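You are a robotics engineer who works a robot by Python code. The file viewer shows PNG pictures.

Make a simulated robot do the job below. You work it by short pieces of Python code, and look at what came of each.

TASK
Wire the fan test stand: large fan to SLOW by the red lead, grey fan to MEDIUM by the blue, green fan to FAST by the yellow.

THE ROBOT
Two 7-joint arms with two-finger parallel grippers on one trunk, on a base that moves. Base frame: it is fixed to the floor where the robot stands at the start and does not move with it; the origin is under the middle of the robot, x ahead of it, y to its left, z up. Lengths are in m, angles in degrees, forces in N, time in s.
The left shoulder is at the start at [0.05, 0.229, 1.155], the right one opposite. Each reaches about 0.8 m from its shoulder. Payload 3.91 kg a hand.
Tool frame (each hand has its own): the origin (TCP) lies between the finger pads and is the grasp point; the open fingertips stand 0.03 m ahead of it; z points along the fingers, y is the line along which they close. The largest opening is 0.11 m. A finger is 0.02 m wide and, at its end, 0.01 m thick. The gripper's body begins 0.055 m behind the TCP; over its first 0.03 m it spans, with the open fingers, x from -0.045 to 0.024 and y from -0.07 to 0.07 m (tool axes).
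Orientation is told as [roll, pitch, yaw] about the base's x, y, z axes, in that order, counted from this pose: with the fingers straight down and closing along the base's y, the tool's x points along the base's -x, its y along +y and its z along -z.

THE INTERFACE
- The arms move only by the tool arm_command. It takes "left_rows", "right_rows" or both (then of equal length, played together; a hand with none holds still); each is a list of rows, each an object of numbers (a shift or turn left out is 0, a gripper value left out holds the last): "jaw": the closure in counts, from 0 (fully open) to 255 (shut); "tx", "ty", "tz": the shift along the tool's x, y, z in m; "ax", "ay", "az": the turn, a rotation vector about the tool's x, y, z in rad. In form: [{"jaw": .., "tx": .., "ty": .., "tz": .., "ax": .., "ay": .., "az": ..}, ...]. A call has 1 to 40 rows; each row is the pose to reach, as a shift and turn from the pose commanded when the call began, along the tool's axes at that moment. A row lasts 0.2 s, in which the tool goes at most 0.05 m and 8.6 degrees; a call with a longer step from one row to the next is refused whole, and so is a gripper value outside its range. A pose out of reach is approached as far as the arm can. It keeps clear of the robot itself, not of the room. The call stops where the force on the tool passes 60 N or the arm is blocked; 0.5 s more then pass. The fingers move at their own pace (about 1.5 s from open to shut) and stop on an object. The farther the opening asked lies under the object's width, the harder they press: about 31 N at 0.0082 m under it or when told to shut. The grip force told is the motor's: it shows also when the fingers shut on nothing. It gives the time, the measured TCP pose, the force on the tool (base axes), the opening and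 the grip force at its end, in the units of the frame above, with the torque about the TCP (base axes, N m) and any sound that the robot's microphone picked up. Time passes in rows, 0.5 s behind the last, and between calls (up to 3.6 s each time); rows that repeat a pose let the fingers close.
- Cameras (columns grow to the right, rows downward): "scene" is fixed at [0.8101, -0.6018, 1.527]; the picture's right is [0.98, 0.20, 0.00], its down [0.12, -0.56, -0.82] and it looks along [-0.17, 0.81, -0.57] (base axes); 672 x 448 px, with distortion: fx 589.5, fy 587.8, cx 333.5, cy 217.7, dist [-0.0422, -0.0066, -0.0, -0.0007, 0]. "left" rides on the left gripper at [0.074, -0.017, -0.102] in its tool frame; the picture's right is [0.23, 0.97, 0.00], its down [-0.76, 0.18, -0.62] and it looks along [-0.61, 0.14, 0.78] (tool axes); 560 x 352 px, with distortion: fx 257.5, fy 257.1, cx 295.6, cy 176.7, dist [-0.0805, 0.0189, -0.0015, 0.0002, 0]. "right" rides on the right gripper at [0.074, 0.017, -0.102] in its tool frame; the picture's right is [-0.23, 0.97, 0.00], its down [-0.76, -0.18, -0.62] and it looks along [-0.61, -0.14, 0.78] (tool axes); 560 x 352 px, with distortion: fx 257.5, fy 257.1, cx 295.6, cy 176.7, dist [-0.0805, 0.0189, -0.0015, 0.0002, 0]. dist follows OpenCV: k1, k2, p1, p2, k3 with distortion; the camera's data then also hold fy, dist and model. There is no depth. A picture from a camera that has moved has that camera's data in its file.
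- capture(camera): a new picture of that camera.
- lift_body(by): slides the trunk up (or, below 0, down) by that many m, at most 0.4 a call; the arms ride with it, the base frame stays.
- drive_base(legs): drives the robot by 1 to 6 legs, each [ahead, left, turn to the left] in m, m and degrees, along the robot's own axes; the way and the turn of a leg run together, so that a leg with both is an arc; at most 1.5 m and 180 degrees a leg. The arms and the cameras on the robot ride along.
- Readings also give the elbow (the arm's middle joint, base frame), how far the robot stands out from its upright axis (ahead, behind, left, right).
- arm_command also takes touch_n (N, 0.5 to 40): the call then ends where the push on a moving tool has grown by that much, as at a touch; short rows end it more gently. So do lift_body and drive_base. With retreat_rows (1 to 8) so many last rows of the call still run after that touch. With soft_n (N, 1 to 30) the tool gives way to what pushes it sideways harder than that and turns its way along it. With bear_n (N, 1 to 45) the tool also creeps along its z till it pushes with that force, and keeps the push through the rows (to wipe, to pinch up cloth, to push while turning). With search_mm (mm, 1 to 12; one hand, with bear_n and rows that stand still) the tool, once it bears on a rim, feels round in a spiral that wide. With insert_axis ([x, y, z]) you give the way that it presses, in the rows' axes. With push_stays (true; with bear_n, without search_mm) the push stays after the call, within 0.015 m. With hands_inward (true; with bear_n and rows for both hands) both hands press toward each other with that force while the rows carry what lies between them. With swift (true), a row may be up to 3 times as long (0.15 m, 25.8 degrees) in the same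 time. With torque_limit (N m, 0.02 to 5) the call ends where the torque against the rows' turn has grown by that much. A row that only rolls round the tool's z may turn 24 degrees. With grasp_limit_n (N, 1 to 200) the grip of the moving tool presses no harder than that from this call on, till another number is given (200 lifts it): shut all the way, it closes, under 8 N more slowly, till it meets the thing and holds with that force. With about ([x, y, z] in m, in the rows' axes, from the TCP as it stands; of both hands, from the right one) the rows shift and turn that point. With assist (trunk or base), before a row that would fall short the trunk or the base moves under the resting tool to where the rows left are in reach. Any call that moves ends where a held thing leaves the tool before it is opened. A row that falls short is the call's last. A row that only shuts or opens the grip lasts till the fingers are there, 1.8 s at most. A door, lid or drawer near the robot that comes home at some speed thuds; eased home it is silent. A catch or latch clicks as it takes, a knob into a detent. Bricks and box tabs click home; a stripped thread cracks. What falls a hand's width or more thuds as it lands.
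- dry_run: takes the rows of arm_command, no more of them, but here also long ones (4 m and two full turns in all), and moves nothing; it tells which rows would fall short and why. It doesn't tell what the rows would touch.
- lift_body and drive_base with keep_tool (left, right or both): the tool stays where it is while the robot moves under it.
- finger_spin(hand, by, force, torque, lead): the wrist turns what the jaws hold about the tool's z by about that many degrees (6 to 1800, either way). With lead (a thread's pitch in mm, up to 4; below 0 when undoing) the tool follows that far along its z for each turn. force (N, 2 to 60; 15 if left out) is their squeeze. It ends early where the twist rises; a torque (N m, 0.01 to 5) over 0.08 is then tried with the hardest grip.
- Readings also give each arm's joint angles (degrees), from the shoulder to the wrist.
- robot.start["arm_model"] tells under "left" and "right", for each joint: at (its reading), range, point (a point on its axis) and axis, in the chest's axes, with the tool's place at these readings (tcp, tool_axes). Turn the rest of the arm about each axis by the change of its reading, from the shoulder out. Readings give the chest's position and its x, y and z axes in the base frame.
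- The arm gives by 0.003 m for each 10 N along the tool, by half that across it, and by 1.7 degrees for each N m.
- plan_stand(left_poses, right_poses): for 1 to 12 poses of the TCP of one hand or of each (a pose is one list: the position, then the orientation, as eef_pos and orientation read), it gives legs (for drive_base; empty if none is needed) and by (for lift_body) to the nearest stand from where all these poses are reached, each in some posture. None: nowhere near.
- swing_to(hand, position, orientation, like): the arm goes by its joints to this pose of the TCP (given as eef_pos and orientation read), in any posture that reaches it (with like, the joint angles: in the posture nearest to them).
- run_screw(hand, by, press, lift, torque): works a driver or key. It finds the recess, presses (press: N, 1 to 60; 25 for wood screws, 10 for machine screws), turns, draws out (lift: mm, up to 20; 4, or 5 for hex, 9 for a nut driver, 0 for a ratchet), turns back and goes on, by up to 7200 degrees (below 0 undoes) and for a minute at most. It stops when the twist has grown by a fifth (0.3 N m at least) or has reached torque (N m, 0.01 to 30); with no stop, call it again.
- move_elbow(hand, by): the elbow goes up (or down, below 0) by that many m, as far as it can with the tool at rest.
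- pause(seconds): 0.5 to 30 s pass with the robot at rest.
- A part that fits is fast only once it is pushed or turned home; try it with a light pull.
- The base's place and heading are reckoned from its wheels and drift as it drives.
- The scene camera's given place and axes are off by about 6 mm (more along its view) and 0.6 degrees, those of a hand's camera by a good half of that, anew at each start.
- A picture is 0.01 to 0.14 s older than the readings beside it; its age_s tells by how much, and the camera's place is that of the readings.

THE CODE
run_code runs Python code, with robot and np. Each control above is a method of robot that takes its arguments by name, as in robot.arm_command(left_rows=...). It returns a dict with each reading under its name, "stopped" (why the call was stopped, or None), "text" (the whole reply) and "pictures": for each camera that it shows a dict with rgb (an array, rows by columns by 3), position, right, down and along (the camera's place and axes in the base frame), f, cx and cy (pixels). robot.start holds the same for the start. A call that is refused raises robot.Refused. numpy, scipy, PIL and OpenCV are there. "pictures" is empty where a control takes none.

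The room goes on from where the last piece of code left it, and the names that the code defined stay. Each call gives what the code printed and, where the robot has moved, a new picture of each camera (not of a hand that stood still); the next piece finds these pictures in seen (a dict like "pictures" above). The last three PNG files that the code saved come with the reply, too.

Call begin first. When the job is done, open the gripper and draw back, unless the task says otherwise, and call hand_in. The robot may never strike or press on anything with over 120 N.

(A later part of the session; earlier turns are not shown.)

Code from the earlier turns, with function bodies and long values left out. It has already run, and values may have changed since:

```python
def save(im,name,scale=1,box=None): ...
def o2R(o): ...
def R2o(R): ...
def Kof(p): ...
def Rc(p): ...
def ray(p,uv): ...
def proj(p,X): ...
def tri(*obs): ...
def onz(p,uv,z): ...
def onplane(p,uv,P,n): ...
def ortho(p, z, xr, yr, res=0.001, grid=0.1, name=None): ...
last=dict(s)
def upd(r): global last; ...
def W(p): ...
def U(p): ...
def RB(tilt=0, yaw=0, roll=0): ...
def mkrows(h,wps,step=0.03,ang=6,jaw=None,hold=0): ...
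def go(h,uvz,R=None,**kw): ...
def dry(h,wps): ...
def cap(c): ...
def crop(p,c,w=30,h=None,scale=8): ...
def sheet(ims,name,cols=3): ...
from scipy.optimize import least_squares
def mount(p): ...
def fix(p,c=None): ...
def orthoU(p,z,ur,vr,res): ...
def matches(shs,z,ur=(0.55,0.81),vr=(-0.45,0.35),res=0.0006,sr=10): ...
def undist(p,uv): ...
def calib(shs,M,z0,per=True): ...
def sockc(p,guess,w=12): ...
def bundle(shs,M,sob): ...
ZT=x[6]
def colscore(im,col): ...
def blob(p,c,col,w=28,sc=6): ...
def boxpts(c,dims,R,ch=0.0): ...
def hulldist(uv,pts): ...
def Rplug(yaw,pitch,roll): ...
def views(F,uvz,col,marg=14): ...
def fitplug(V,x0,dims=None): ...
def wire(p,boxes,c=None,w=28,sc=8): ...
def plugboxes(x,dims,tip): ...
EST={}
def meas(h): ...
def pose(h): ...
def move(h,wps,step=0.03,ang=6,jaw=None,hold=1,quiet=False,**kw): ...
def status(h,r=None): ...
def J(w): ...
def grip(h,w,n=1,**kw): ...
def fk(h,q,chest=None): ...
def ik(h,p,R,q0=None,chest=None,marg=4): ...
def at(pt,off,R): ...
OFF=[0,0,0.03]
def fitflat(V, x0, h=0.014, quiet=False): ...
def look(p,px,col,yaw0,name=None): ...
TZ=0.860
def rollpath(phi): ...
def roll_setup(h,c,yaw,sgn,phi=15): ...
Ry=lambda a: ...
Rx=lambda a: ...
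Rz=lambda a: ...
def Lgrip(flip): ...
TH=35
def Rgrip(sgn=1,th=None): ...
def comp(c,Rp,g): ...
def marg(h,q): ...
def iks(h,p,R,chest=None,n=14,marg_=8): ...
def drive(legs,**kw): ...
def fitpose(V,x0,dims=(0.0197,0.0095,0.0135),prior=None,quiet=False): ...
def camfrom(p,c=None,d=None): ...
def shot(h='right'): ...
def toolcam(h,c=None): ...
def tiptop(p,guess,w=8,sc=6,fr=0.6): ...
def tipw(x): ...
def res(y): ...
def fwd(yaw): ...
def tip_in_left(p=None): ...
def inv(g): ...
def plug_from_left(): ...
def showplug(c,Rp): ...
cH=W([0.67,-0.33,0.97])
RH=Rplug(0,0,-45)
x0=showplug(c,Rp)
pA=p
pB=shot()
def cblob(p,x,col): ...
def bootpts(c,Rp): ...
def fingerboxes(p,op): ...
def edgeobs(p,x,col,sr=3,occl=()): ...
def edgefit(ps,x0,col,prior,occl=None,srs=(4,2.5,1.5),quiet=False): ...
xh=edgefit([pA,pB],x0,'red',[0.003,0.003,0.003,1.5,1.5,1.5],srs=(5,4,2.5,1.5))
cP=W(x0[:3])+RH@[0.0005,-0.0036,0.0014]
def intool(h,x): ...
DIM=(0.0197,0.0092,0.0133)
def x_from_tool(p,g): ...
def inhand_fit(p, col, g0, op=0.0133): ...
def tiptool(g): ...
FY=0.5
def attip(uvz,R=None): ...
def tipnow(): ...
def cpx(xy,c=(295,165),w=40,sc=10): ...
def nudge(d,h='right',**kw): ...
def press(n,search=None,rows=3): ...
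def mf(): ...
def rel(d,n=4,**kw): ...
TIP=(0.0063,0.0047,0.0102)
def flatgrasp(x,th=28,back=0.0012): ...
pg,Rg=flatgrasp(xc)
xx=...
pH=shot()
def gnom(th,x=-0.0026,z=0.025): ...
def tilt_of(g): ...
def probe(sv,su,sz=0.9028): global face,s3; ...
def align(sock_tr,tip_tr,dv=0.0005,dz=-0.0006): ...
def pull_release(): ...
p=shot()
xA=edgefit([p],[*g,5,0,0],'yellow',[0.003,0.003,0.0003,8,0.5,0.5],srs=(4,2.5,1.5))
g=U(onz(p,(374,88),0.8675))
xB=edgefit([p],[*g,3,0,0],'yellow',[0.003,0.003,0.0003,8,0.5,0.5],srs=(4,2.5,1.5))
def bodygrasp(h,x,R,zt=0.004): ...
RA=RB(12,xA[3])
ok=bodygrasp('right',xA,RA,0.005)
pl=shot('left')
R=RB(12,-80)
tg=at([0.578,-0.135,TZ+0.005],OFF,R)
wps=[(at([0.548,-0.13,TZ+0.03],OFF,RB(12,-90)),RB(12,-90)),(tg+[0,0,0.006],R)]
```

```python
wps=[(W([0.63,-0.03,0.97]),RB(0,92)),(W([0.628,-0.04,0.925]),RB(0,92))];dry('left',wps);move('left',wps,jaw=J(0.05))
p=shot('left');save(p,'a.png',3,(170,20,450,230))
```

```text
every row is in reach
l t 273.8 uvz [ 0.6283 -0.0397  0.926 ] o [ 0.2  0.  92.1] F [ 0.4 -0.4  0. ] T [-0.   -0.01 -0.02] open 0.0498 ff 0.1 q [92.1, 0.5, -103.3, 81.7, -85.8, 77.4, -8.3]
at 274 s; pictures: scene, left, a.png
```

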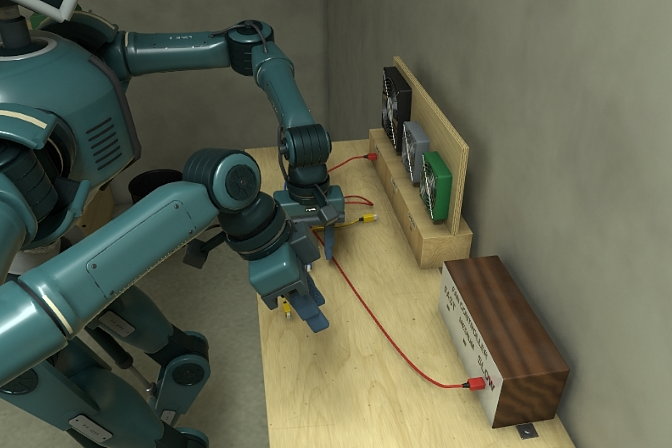

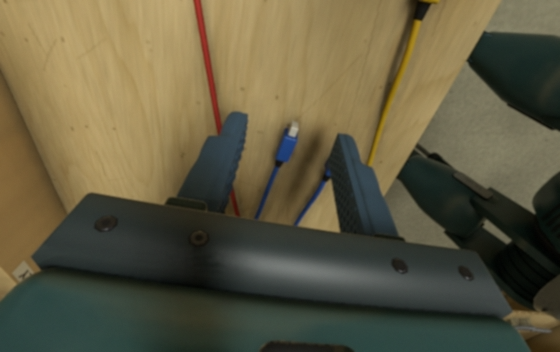

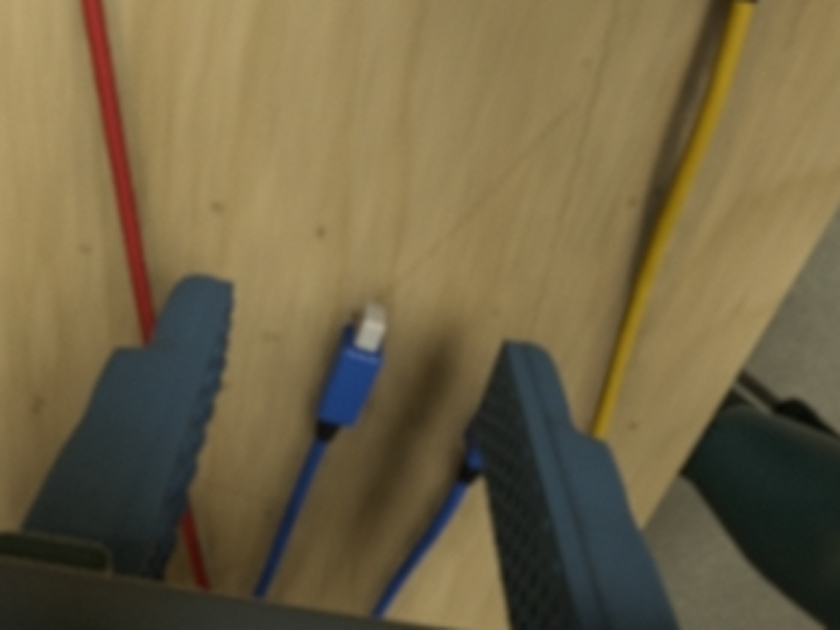

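```python
def locate_left(p,tippx,bootpx,col):
    t=U(onz(p,tiptop(p,tippx,w=7,fr=0.7),0.8722));b=U(onz(p,bootpx,0.868));d=t-b;yw=np.degrees(np.arctan2(d[1],d[0]))
    c=t-fwd(yw)*0.013;x0=[c[0],c[1],0.8675,yw,0,0];print('tip',t,'yaw',yw,'c',c)
    x=edgefit([p],x0,col,[0.002,0.002,0.0002,5,0.3,0.3],srs=(2.5,1.5))
    sheet([wire(p,plugboxes(x_,DIM,TIP),w=30) for x_ in (x0,x)],'a.png',2);return t,yw,x
t,yw,x=locate_left(p,(293,131),(278.3,165.5),'blue')
```

```text
tip [ 0.6243 -0.031   0.8722] yaw -94.8106968433702 c [ 0.6254 -0.0181  0.8722]
edgefit pts [49] med 0.53 [  0.6251  -0.0171   0.8675 -92.1184  -0.0003  -0.0514]
at 274 s; pictures: a.png
```

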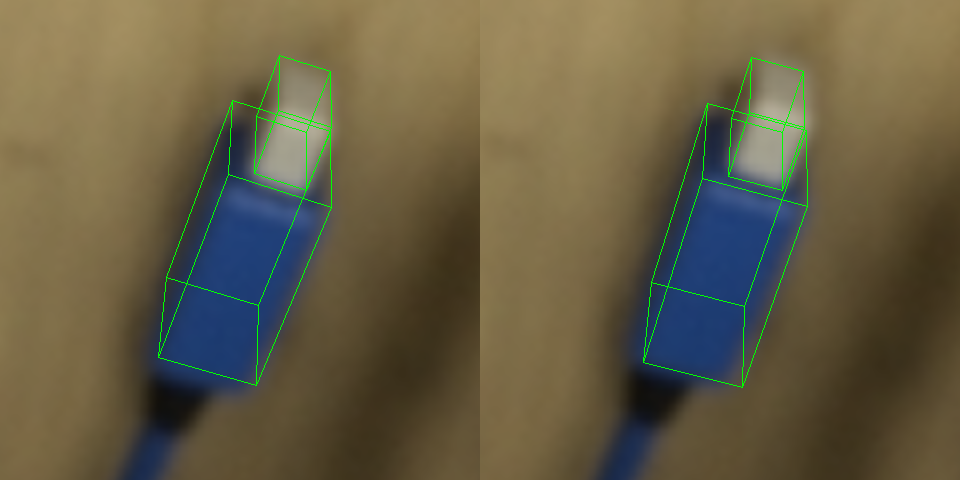

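```python
def tipgrasp(t,yw,op=0.018):
    Rl=RB(0,yw+180);T=np.array([t[0],t[1],0])+fwd(yw)*0.008
    go('left',T+[0,0,0.912],Rl,jaw=J(op),hold=4,quiet=True)
    go('left',T+[0,0,0.894],Rl,step=0.008,quiet=True)
    r=go('left',T+[0,0,0.886],Rl,step=0.001,touch_n=3,hold=0)
    a=shot('left');P,R=pose('left')
    go('left',[T[0],T[1],P[2]+0.0012],Rl,quiet=True)
    grip('left',0,n=2,grasp_limit_n=25);b=shot('left')
    sheet([crop(q,(288,160),45,45,6) for q in (a,b)],'a.png',2)
    return last['left_opening']
op=tipgrasp([0.6243,-0.0307],-93.5)
if 0.003<op<0.0055: nudge([0,0.005,0.05],'left',step=0.01)
```

```text
l t 278.1 uvz [ 0.6244 -0.0379  0.8885] o [ 0.  -0.3 86.6] F [-0.3  0.8  0.6] T [0.01 0.01 0.04] open 0.0187 ff 0.1 q [88.7, 0.4, -105.7, 81.6, -89.0, 74.4, -12.9]
STOPPED stopped in row 7 (left hand): the force on the tool changed by as much as was asked; the commanded pose now lies on the row's line, as far along as the tool got
  >> stopped in row 7 (left hand): the force on the tool changed by as much as was asked; the commanded pose now lies on the row's line, as far along as the tool got
l t 279.8 uvz [ 0.6252 -0.0387  0.8908] o [ 0.1  0.4 86.5] F [0.2 0.6 0.2] T [-0.01 -0.02 -0.01] open 0.0037 ff 30.8 q [88.7, 0.6, -105.5, 81.9, -88.9, 74.1, -13.0]
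l t 281.4 uvz [ 0.6219 -0.033   0.9414] o [ 0.1  0.4 86.5] F [ 0.4  0.8 -0.4] T [ 0.02 -0.01  0.  ] open 0.0037 ff 31.0 q [93.4, 2.7, -101.8, 85.2, -85.3, 78.4, -12.5]
at 281 s; pictures: scene, left, a.png
```

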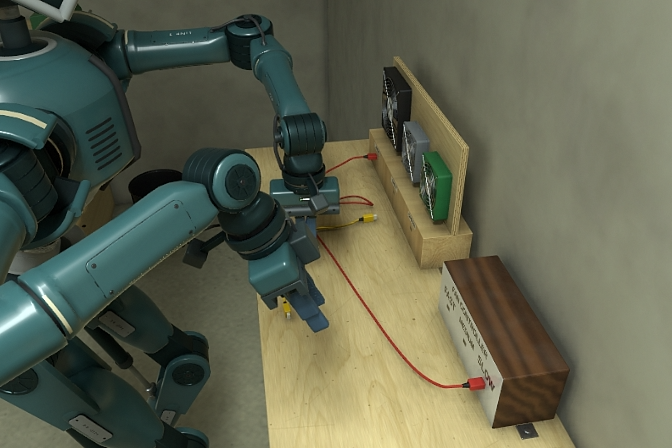

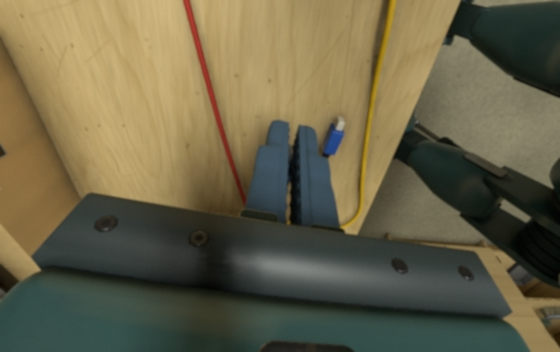

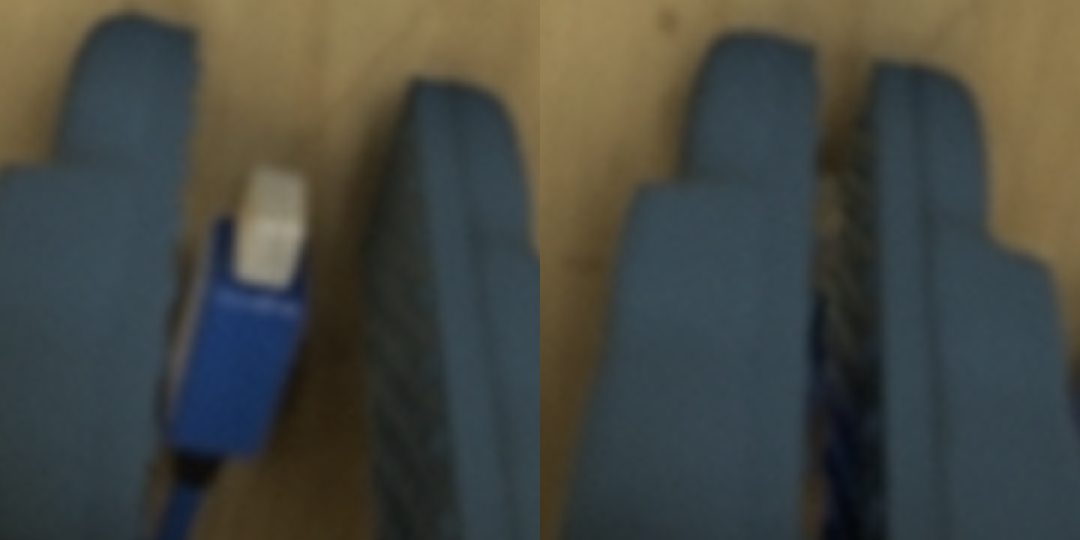

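```python
def handover_look(col,c_uvz,via=None):
    global cH,RH,pA,pB,x0,xh
    cH=W(c_uvz);RH=Rplug(0,0,-45)
    wps=([] if via is None else via)+[comp(cH,RH,Lgrip(1))]
    dry('left',wps);move('left',wps,ang=5)
    pg,Rg=comp(cH,RH,Rgrip(th=TH))
    pg2,Rg2=comp(cH,RH,Rgrip(th=15))
    wps=[(pg2-Rg2[:,2]*0.035+W([0,-0.08,0]),Rg2),(pg2-Rg2[:,2]*0.035,Rg2)]
    dry('right',wps);move('right',wps,jaw=J(0.04),step=0.02);pB=shot()
    move('right',[(pg-Rg[:,2]*0.03,Rg)]);pA=shot()
    x0=showplug(*plug_from_left())
    xs=showplug(W(x0[:3])+RH@[0.0,-0.002,0.001],Rplug(*x0[3:]))
    xh=edgefit([pA,pB],xs,col,[0.003,0.003,0.003,1.5,1.5,1.5],srs=(5,4,2.5,1.5))
    sheet([wire(q,plugboxes(xh,DIM,TIP),w=36) for q in (pA,pB)],'a.png',2)
    print('shift in plug frame mm',RH.T@(W(xh[:3])-W(x0[:3]))*1e3)
TH=33
handover_look('blue',[0.675,0.0,0.97],[comp(W([0.65,-0.01,0.95]),Rplug(-50,0,-10),Lgrip(1))])
```

```text
every row is in reach
l t 286.3 uvz [0.6945 0.0165 0.9875] o [  45.1    0.2 -180.2] F [-0.4 -0.4 -0.9] T [-0.01  0.03  0.01] open 0.0037 ff 30.9 q [81.7, 29.7, -87.7, 88.9, -68.7, 51.1, 47.3]
every row is in reach
r t 290.1 uvz [ 0.6571 -0.0412  1.0132] o [ 45.9 -10.8 -10.8] F [ 0.1  0.6 -0.1] T [0.02 0.   0.02] open 0.04 ff 0.0 q [87.4, 52.4, -93.2, 116.2, -88.9, 39.3, -111.6]
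r t 291.1 uvz [ 0.6422 -0.0305  1.004 ] o [ 50.1 -22.8 -24.9] F [ 0.5 -0.1  0.2] T [ 0.01  0.05 -0.01] open 0.04 ff 0.0 q [79.6, 52.3, -91.9, 129.3, -138.7, 43.2, -70.0]
edgefit pts [68, 67] med 0.45 [  0.6709  -0.0039   0.9743  -1.3046  -0.2513 -45.2718]
shift in plug frame mm [-3.6372 -5.6593  0.3475]
at 291 s; pictures: scene, right, left, a.png
```

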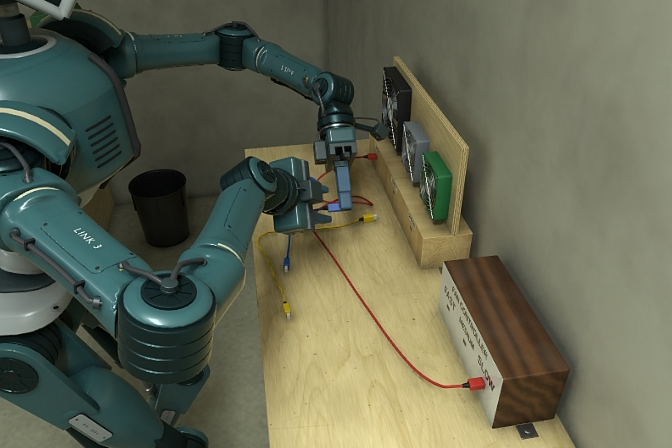

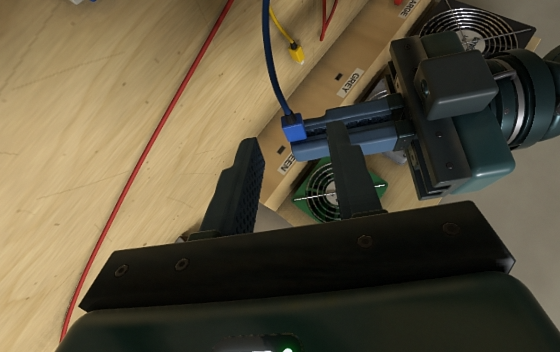

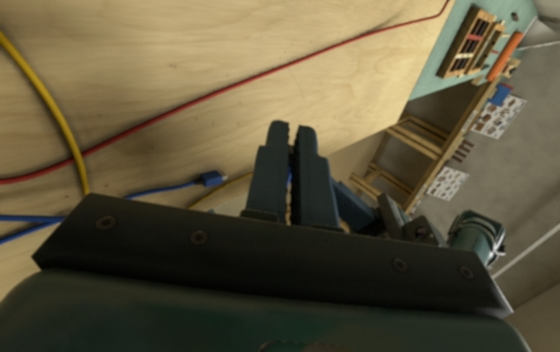

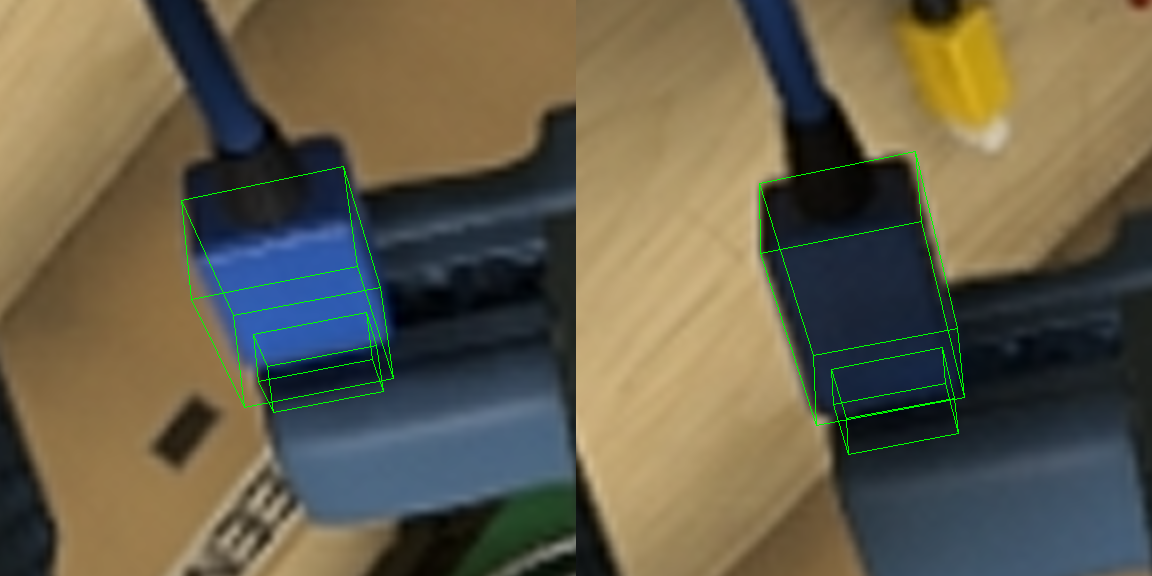

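```python
def cornerfit(obs,x0,xref,prior=(0.004,0.004,0.004,1,1,1),w=36,sc=8):
    # obs: (pic, signs, crop xy); crop centred on xref
    x0=np.array(x0,float);s_=np.array([1,1,1,1000,1000,1000.]);h=np.array(DIM)/2
    O=[(p,np.array(sgn)*h,cpx(xy,np.round(proj(p,W(xref[:3]))),w,sc)) for p,sgn,xy in obs]
    def res(y):
        z=y*s_;return np.r_[np.concatenate([proj(p,W(z[:3])+Rplug(*z[3:6])@L)-q for p,L,q in O])/0.6,(z-x0)/np.array(prior)]
    o=least_squares(res,x0/s_,x_scale=0.001);print('res',np.round(o.fun[:-6]*0.6,1));return o.x*s_
xm=cornerfit([(pA,(-1,1,-1),(182,170)),(pA,(-1,1,1),(341,133)),(pA,(-1,-1,-1),(194,262)),(pA,(-1,-1,1),(356,224)),(pA,(1,-1,-1),(245,380)),
   (pB,(-1,1,-1),(185,183)),(pB,(-1,1,1),(338,153)),(pB,(1,-1,-1),(240,423)),(pB,(1,-1,1),(387,397))],x0,xh)
print('shift',RH.T@(W(xm[:3])-W(x0[:3]))*1e3)
sheet([wire(q,plugboxes(xm,DIM,TIP),w=36) for q in (pA,pB)],'a.png',2)
```

```text
res [-0.   0.  -0.4  0.5 -0.2  0.2 -0.5  0.9 -0.2 -0.7  0.7  0.2  0.2  0.1  0.6 -0.6  0.1 -0.8]
shift [ 1.0541  0.0722 -0.2123]
at 291 s; pictures: a.png
```

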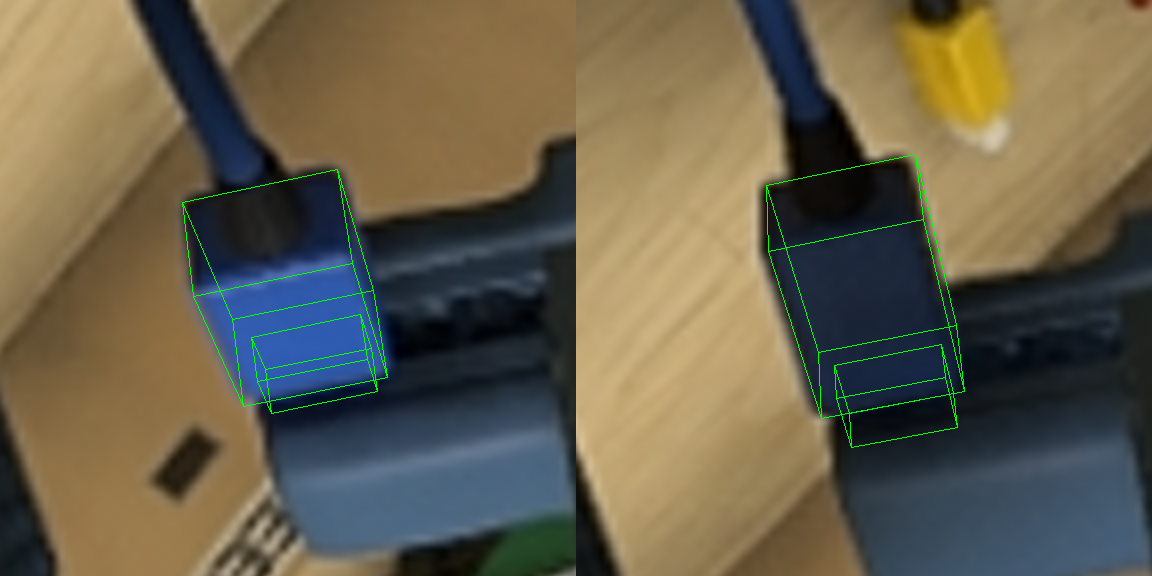

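```python
def handover_in(col,shift):
    global cP,pg,Rg,pC,xx
    cP=W(x0[:3])+RH@np.array(shift);pg,Rg=comp(cP,RH,Rgrip(th=TH))
    move('right',[(pg-Rg[:,2]*0.025,Rg)],jaw=J(0.028),hold=2,quiet=True)
    move('right',[(pg,Rg)],step=0.004,touch_n=4)
    pC=shot();xx=showplug(cP,RH);sc_=cap('scene');c=tuple(np.round(proj(sc_,cP)).astype(int)+[2,6])
    sheet([wire(pC,plugboxes(xx,DIM,TIP),w=40),crop(sc_,c,32,32,10)],'a.png',2)
handover_in('blue',[0.0004,-0.0005,-0.0002])
```

```text
r t 293.8 uvz [ 0.6573 -0.0141  0.9841] o [ 50.1 -22.7 -24.8] F [0.5 0.1 0.4] T [ 0.02 -0.02  0.01] open 0.0279 ff 0.1 q [79.5, 47.7, -93.9, 124.3, -140.9, 41.7, -68.4]
at 294 s; pictures: scene, right, a.png
```

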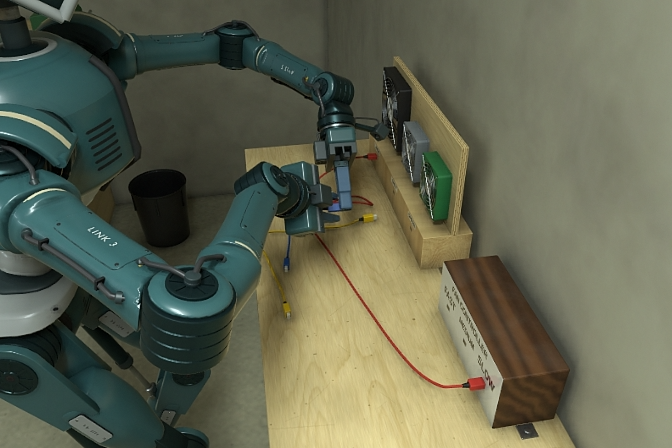

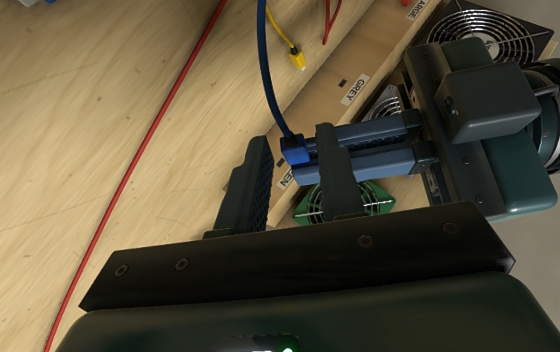

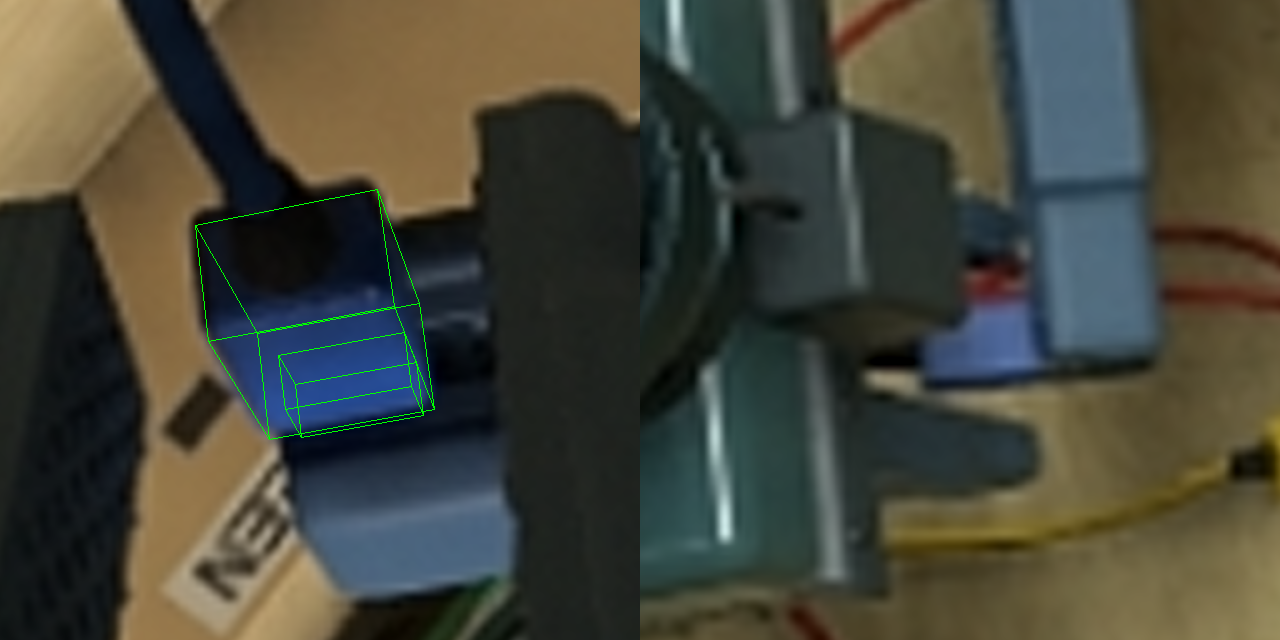

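```python
def handover_done():
    global pH
    grip('right',0,n=2,grasp_limit_n=200);status('left')
    assert 0.012<last['right_opening']<0.014
    grip('left',0.02);P,R=pose('left')
    move('left',[(P-R[:,2]*0.03+W([0.006,0,0]),R),(P-R[:,2]*0.07+W([-0.03,0.10,0.0]),R)],step=0.015,quiet=True)
    pH=shot()
handover_done()
gP=(inv(Rgrip(th=TH))[0]+[0.0007,0,0.0003],inv(Rgrip(th=TH))[1])
save(wire(pH,plugboxes(x_from_tool(pH,gP),DIM,TIP),c=(295,150),w=30,sc=14),'a.png');print(gP[0],tiptool(gP))
wps=[(W([0.62,0.30,1.10]),RB(0,150))];dry('left',wps);move('left',wps)
```

```text
r t 294.8 uvz [ 0.6574 -0.014   0.9844] o [ 50.3 -22.6 -24.8] F [-0.3  0.   1.2] T [0.02 0.05 0.01] open 0.0127 ff 31.3 q [79.5, 47.7, -93.9, 124.3, -140.9, 41.7, -68.4]
l t 294.8 uvz [0.6946 0.0169 0.9876] o [  45.1    0.2 -180.2] F [0.7 0.7 0.5] T [-0.02  0.03 -0.04] open 0.0037 ff 31.5 q [82.8, 29.8, -89.0, 88.9, -67.5, 50.5, 46.8]
l t 295.4 uvz [0.6943 0.0168 0.9876] o [  45.2    0.3 -179.9] F [ 0.3 -0.3 -0.5] T [ 0.01 -0.03  0.04] open 0.0198 ff 0.1 q [82.9, 29.9, -89.2, 89.3, -67.9, 50.0, 47.6]
[-0.0029  0.      0.0255] [-0.0164  0.      0.0343]
every row is in reach
l t 301.0 uvz [0.6203 0.3005 1.1003] o [ -0.2   0.  150.2] F [-0.3 -0.1  0.2] T [-0.02 -0.   -0.01] open 0.0198 ff 0.0 q [103.4, 58.2, -85.7, 107.6, -78.5, 102.7, 20.3]
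at 301 s; pictures: scene, right, left, a.png
```

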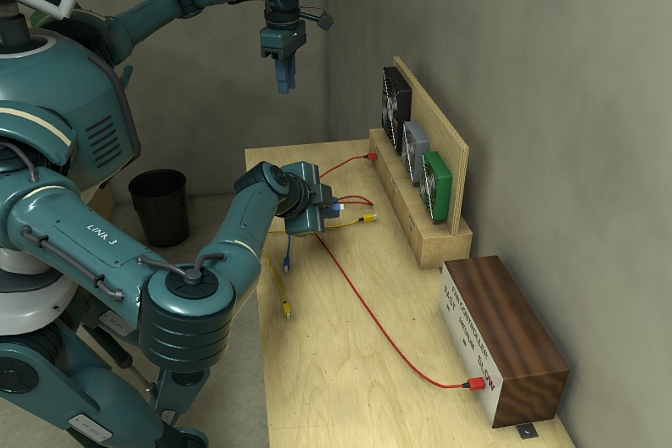

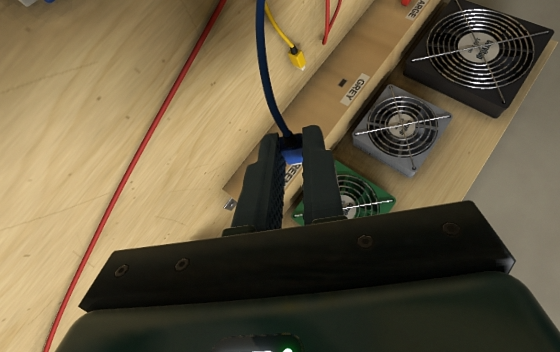

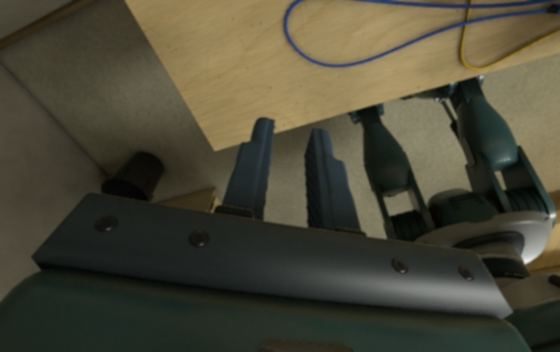

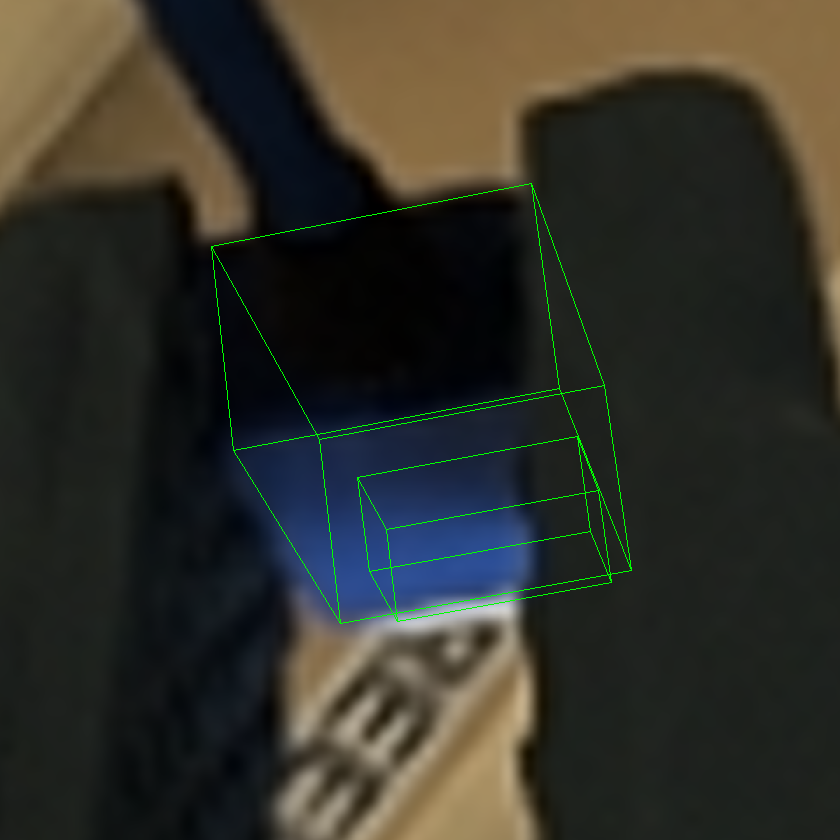

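```python
gP=(gP[0]+[0,-0.0005,0],gnom(32)[1]);Ri=RB(32,FY)
print('GREY',U(onz(pH,sockc(pH,(342,83),w=10).mean(0),0.9028)))
wps=[attip([0.73,0.05,0.97],RB(32,0,15)),attip([0.77,0.135,0.935]),attip([0.795,0.1445,0.90])];dry('right',wps);move('right',wps,step=0.012,ang=4);s2=shot()
probe(0.1415,0.815);
```

```text
GREY [0.8111 0.138  0.9028]
every row is in reach
r t 305.8 uvz [0.7635 0.1435 0.9216] o [  0.3 -32.2   0.1] F [0.9 0.4 0.6] T [ 0.02 -0.02  0.03] open 0.0127 ff 31.1 q [86.6, -9.3, -104.7, 61.9, -119.2, 68.1, -97.8]
r t 306.6 uvz [0.7764 0.1446 0.9134] o [ -0.3 -32.    0.5] F [-0.2  0.1 -0.3] T [ 0.    0.   -0.02] open 0.0127 ff 31.1 q [85.4, -11.1, -105.0, 56.7, -118.6, 66.7, -100.9]
r t 309.4 uvz [0.7839 0.1444 0.9148] o [ -0.2 -32.1   0.5] F [-0.7  0.4  0.7] T [-0.02  0.01 -0.03] open 0.0127 ff 30.8 q [85.1, -11.8, -104.8, 54.1, -118.0, 65.9, -102.8]
STOPPED stopped in row 12 (right hand): the force on the tool changed by as much as was asked; the commanded pose now lies on the row's line, as far along as the tool got
  >> stopped in row 12 (right hand): the force on the tool changed by as much as was asked; the commanded pose now lies on the row's line, as far along as the tool got
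tip [0.816  0.144  0.8947]
at 309 s; pictures: scene, right, a.png
```

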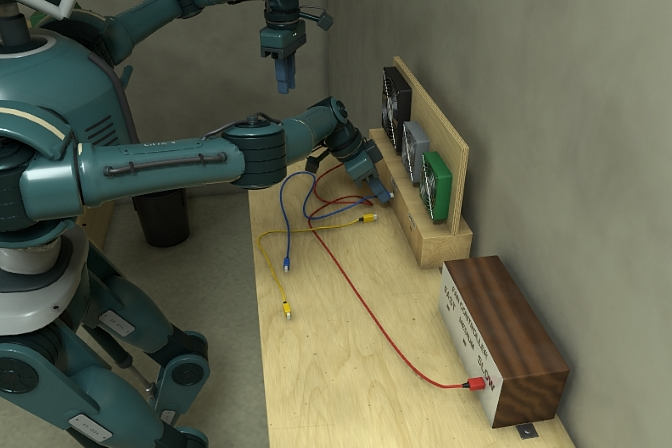

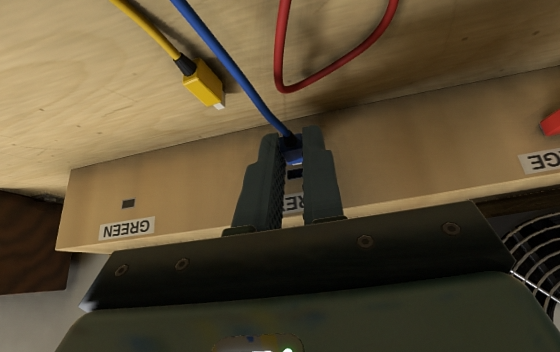

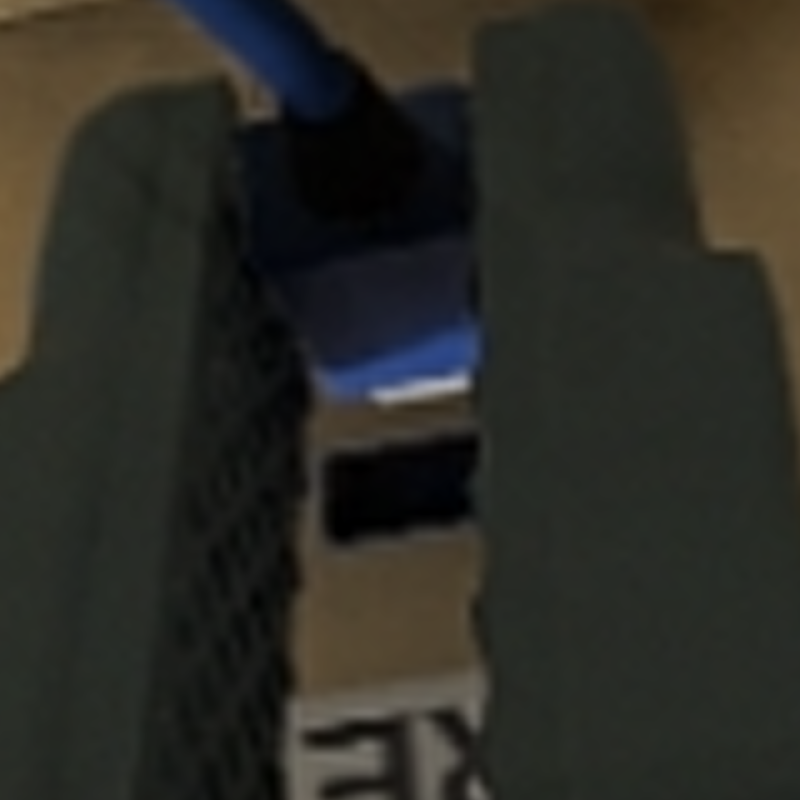

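```python
align((328,546),(378,407),dv=0.0006,dz=-0.0005)
```

```text
offset mm [ 0.0373 -3.672   8.4833]
r t 310.7 uvz [0.7813 0.1413 0.923 ] o [ -0.2 -32.1   0.5] F [-0.7  0.3  0.1] T [-0.02  0.01  0.01] open 0.0127 ff 30.7 q [86.3, -10.5, -104.4, 56.9, -117.8, 67.0, -101.9]
r t 312.6 uvz [0.7857 0.1402 0.9227] o [  0.3 -31.9   0.6] F [-1.3  0.4 -0.9] T [-0.02 -0.    0.02] open 0.0127 ff 30.9 q [86.1, -10.4, -104.1, 55.8, -117.4, 66.1, -103.3]
STOPPED stopped in row 7 (right hand): the force on the tool changed by as much as was asked; the commanded pose now lies on the row's line, as far along as the tool got
  >> stopped in row 7 (right hand): the force on the tool changed by as much as was asked; the commanded pose now lies on the row's line, as far along as the tool got
tip [0.8178 0.1402 0.9025] depth mm 1.770025146148102
at 313 s; pictures: scene, right, a.png
```

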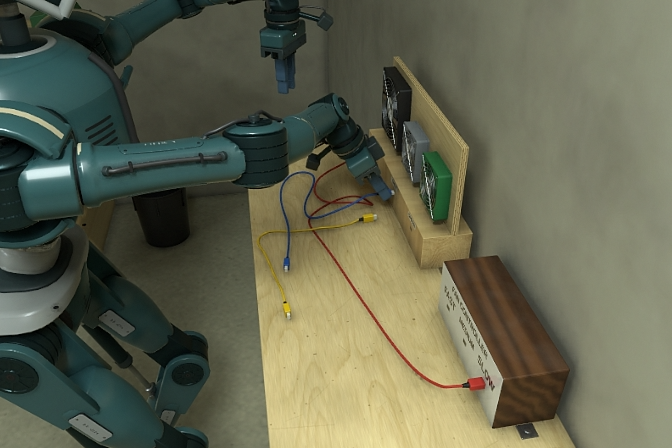

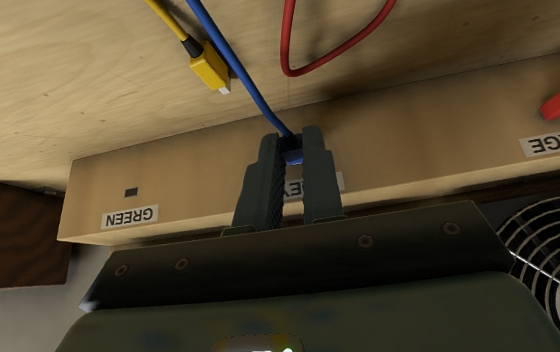

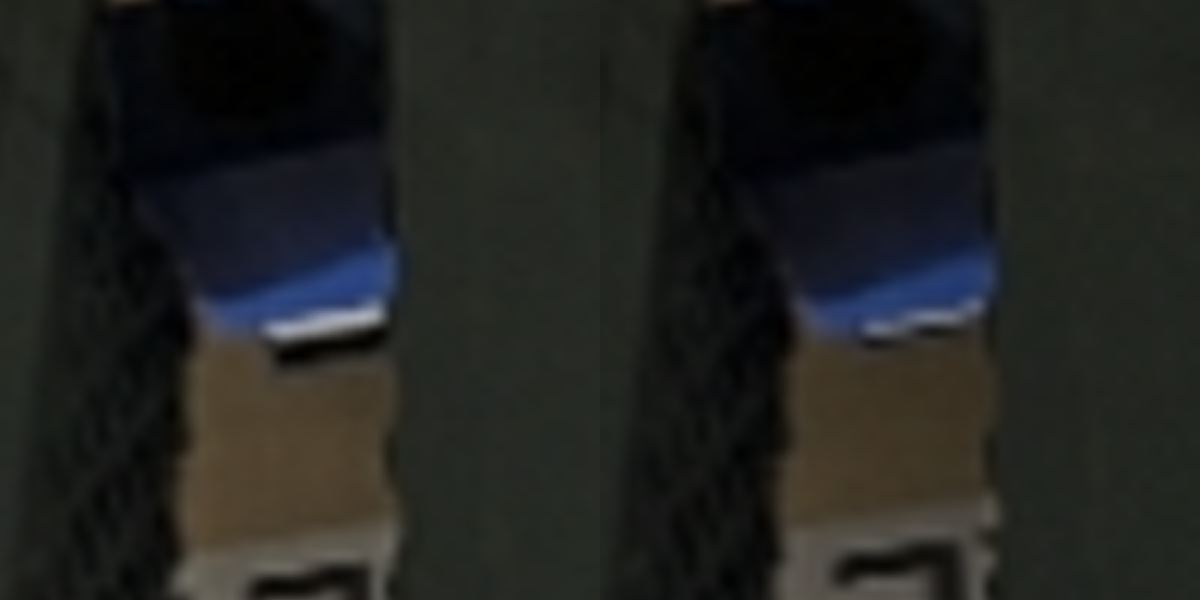

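```python
r=press(12,1.5)
s7=shot();sheet([crop(s7,(295,155),30,30,10),crop(cap('scene'),(388,196),30,30,10)],'a.png',2)
```

```text
r t 321.5 uvz [0.79   0.1417 0.9229] o [ -0.4 -31.7   1. ] F [ 0.1 -0.   1.9] T [ 0.   -0.04  0.01] open 0.0127 ff 30.7 q [86.0, -11.6, -104.3, 53.0, -116.5, 65.9, -105.3]
STOPPED stopped in row 3 (right hand): it sank and bears again, or is held from two sides; the commanded pose is now the measured one
  >> the right tool went since the first touch: [0.0044, 0.002, -0.0001]
  >> heard: snap
  >> stopped in row 3 (right hand): it sank and bears again, or is held from two sides; the commanded pose is now the measured one
tip [0.822  0.1415 0.9026] depth mm 5.9
at 321 s; pictures: scene, right, a.png
```

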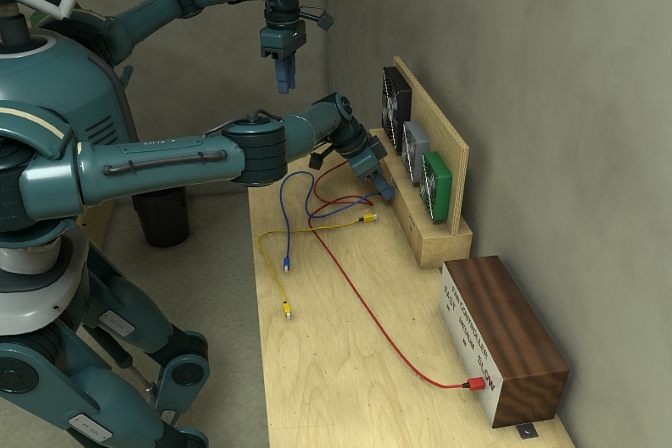

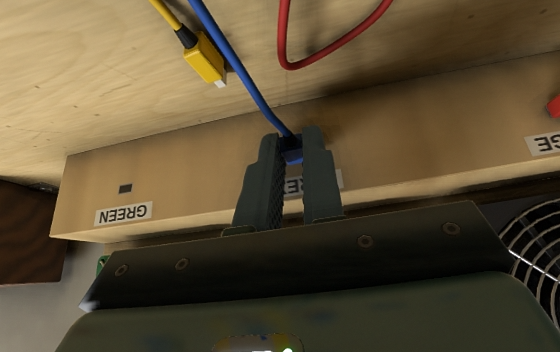

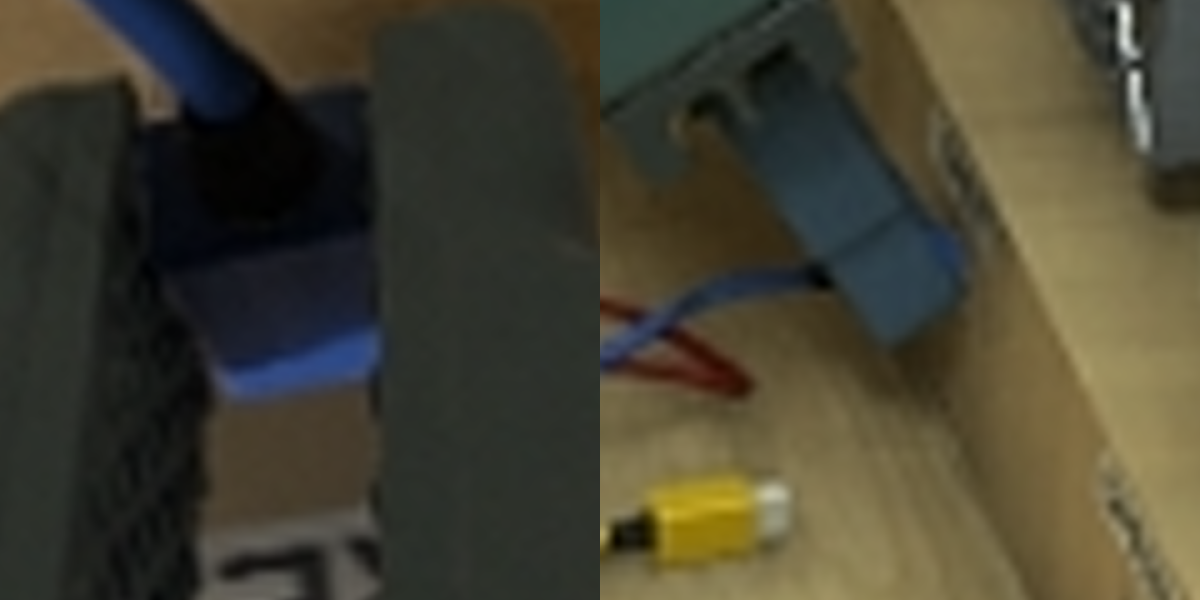

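```python
def pull_release():
    a=shot();n=0
    for i in range(9):
        rel([-0.0004,0,0]);n+=1
        if mf()[0]>1.6: break
    b=shot();held=mf()[0]>1.6
    print('held',held)
    if not held: return a,b
    k=0
    rel([0.0015,0,0])
    while mf()[0]>-4 and k<4: rel([0.0007,0,0]);k+=1
    rel([-0.0015,0,0])
    grip('right',0.03);EST.pop('right');P,R=pose('right')
    move('right',[(P+W([-0.003,0,0.002]),R),(P+W([-0.02,0,0.04]),R)],step=0.008,quiet=True)
    move('right',[(P+W([-0.055,-0.02,0.06]),RB(15,0))],jaw=J(0.07),hold=3)
    return a,b
a,b=pull_release();p=shot()
sheet([crop(a,(295,155),30,30,8),crop(b,(295,155),30,30,8),crop(cap('scene'),(388,196),30,30,8)],'a.png',3)
go('right',[0.66,0.06,0.99],RB(0,0),jaw=0);p=shot();save(p,'b.png',2)
```

```text
[1.9 0.1 2.7] [0.79   0.1417 0.9229] None []
held True
[-1.4 -0.3  2.3] [0.79   0.1417 0.923 ] None []
[-1.8 -0.8  3. ] [0.79   0.1417 0.923 ] None []
[-4.2 -1.2  2.8] [0.7901 0.1418 0.9231] None []
[-1.4 -1.   2.9] [0.79   0.1417 0.923 ] None []
r t 326.5 uvz [0.7914 0.1412 0.922 ] o [ -0.5 -31.5   1. ] F [-0.2  0.7 -0.1] T [ 0.02  0.02 -0.03] open 0.0299 ff 0.0 q [85.9, -11.8, -104.2, 52.5, -116.2, 65.9, -105.6]
r t 329.6 uvz [0.7369 0.1213 0.9825] o [  0.  -15.   -0.1] F [0.2 0.2 0.2] T [ 0.03 -0.01  0.  ] open 0.07 ff 0.0 q [92.0, -5.3, -95.3, 62.6, -100.0, 80.7, -109.8]
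r t 331.0 uvz [0.6606 0.0592 0.99  ] o [0.2 0.2 0. ] F [-1.  -0.6  0.6] T [-0.02  0.02  0.  ] open 0.1098 ff 0.0 q [91.3, 8.7, -91.1, 82.7, -88.5, 89.1, -105.3]
at 331 s; pictures: scene, right, a.png, b.png
```

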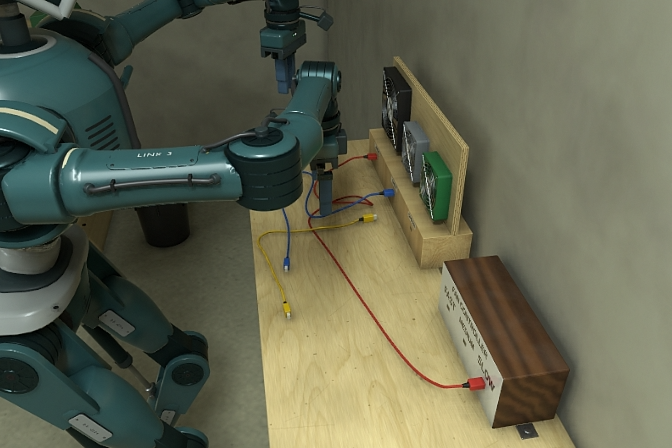

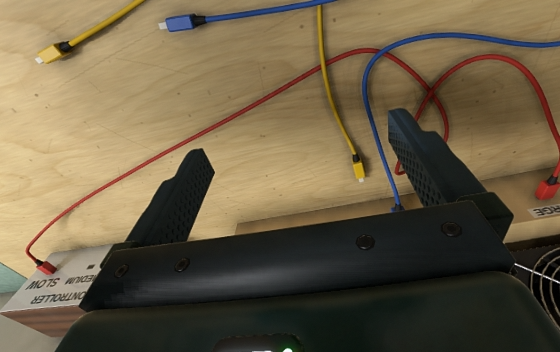

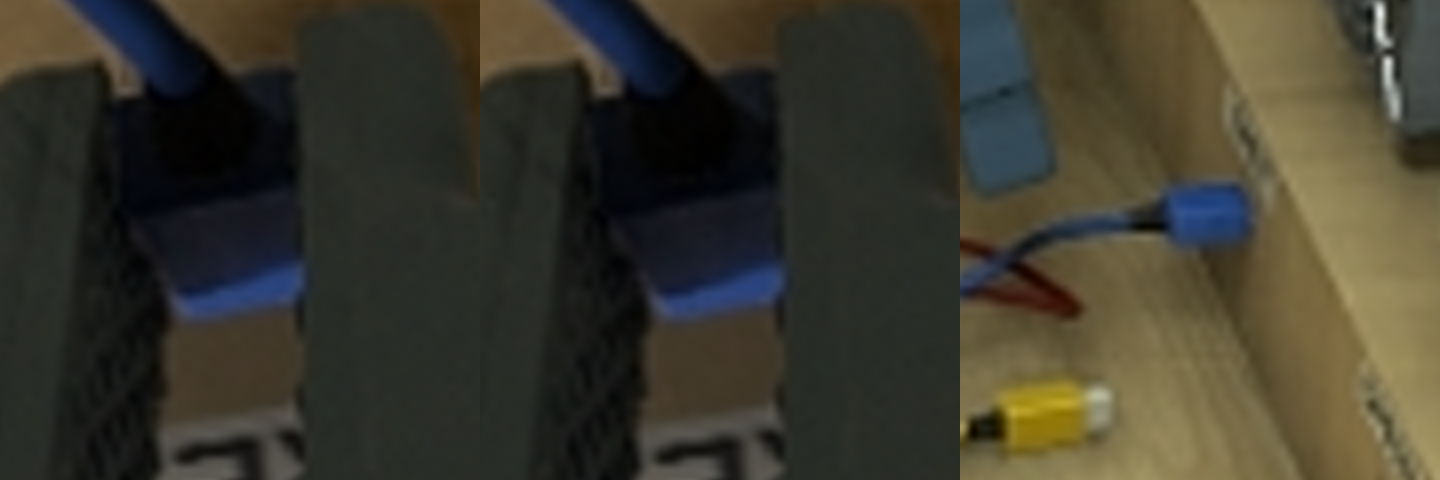

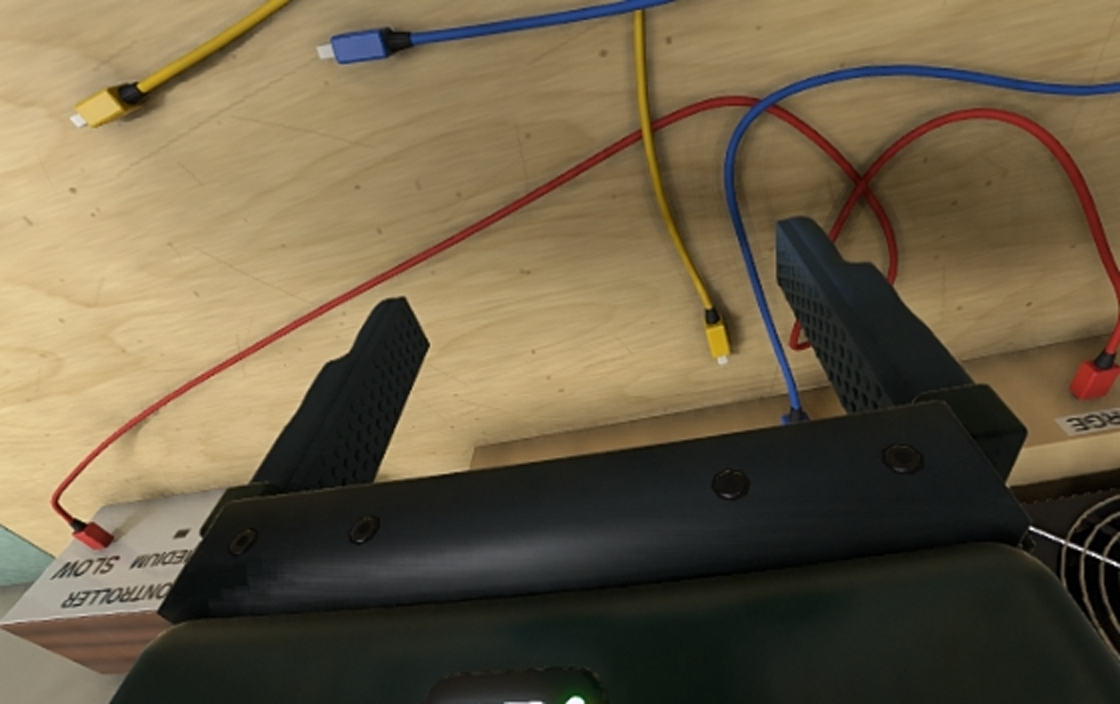

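```python
g=U(onz(p,(180,23),0.8675));xb1=edgefit([p],[*g,-92,0,0],'blue',[0.003,0.003,0.0003,8,0.5,0.5],srs=(4,2.5,1.5))
g=U(onz(p,(51,53),0.8675));xA=edgefit([p],[*g,-78,0,0],'yellow',[0.003,0.003,0.0003,8,0.5,0.5],srs=(4,2.5,1.5))
sheet([wire(p,plugboxes(x_,DIM,TIP),w=30) for x_ in (xb1,xA)],'a.png',2)
go('right',[0.62,-0.16,1.0],RB(10,-40),quiet=True);go('right',[0.60,-0.28,1.0],RB(12,-70))
Rl=RB(0,xb1[3]+180)
wps=[(W([xb1[0],xb1[1]+0.05,1.0]),Rl),(W([xb1[0],xb1[1],0.92]),Rl)];dry('left',wps);move('left',wps,jaw=J(0.026))
pl=shot('left');save(wire(pl,plugboxes(xb1,DIM,TIP),w=60,sc=5),'b.png')
```

```text
edgefit pts [62] med 0.37 [   0.5864   -0.0155    0.8675 -101.0339   -0.0182   -0.2037]
edgefit pts [29] med 0.3 [  0.5779  -0.137    0.8675 -79.5856   0.0042   0.0082]
r t 334.9 uvz [ 0.6004 -0.28    1.0013] o [  0.1 -11.9 -70.1] F [-0.  -0.1 -0.2] T [ 0.02 -0.01  0.  ] open 0.1098 ff 0.0 q [94.2, 66.8, -92.9, 120.8, -98.0, 96.6, -55.8]
every row is in reach
l t 338.6 uvz [ 0.5869 -0.017   0.9194] o [ 0.   0.2 79.1] F [-0.1 -0.9  0. ] T [ 0.01 -0.    0.01] open 0.0259 ff 0.0 q [83.2, 7.5, -95.6, 95.0, -97.3, 84.1, -13.5]
at 339 s; pictures: scene, right, left, a.png, b.png
```

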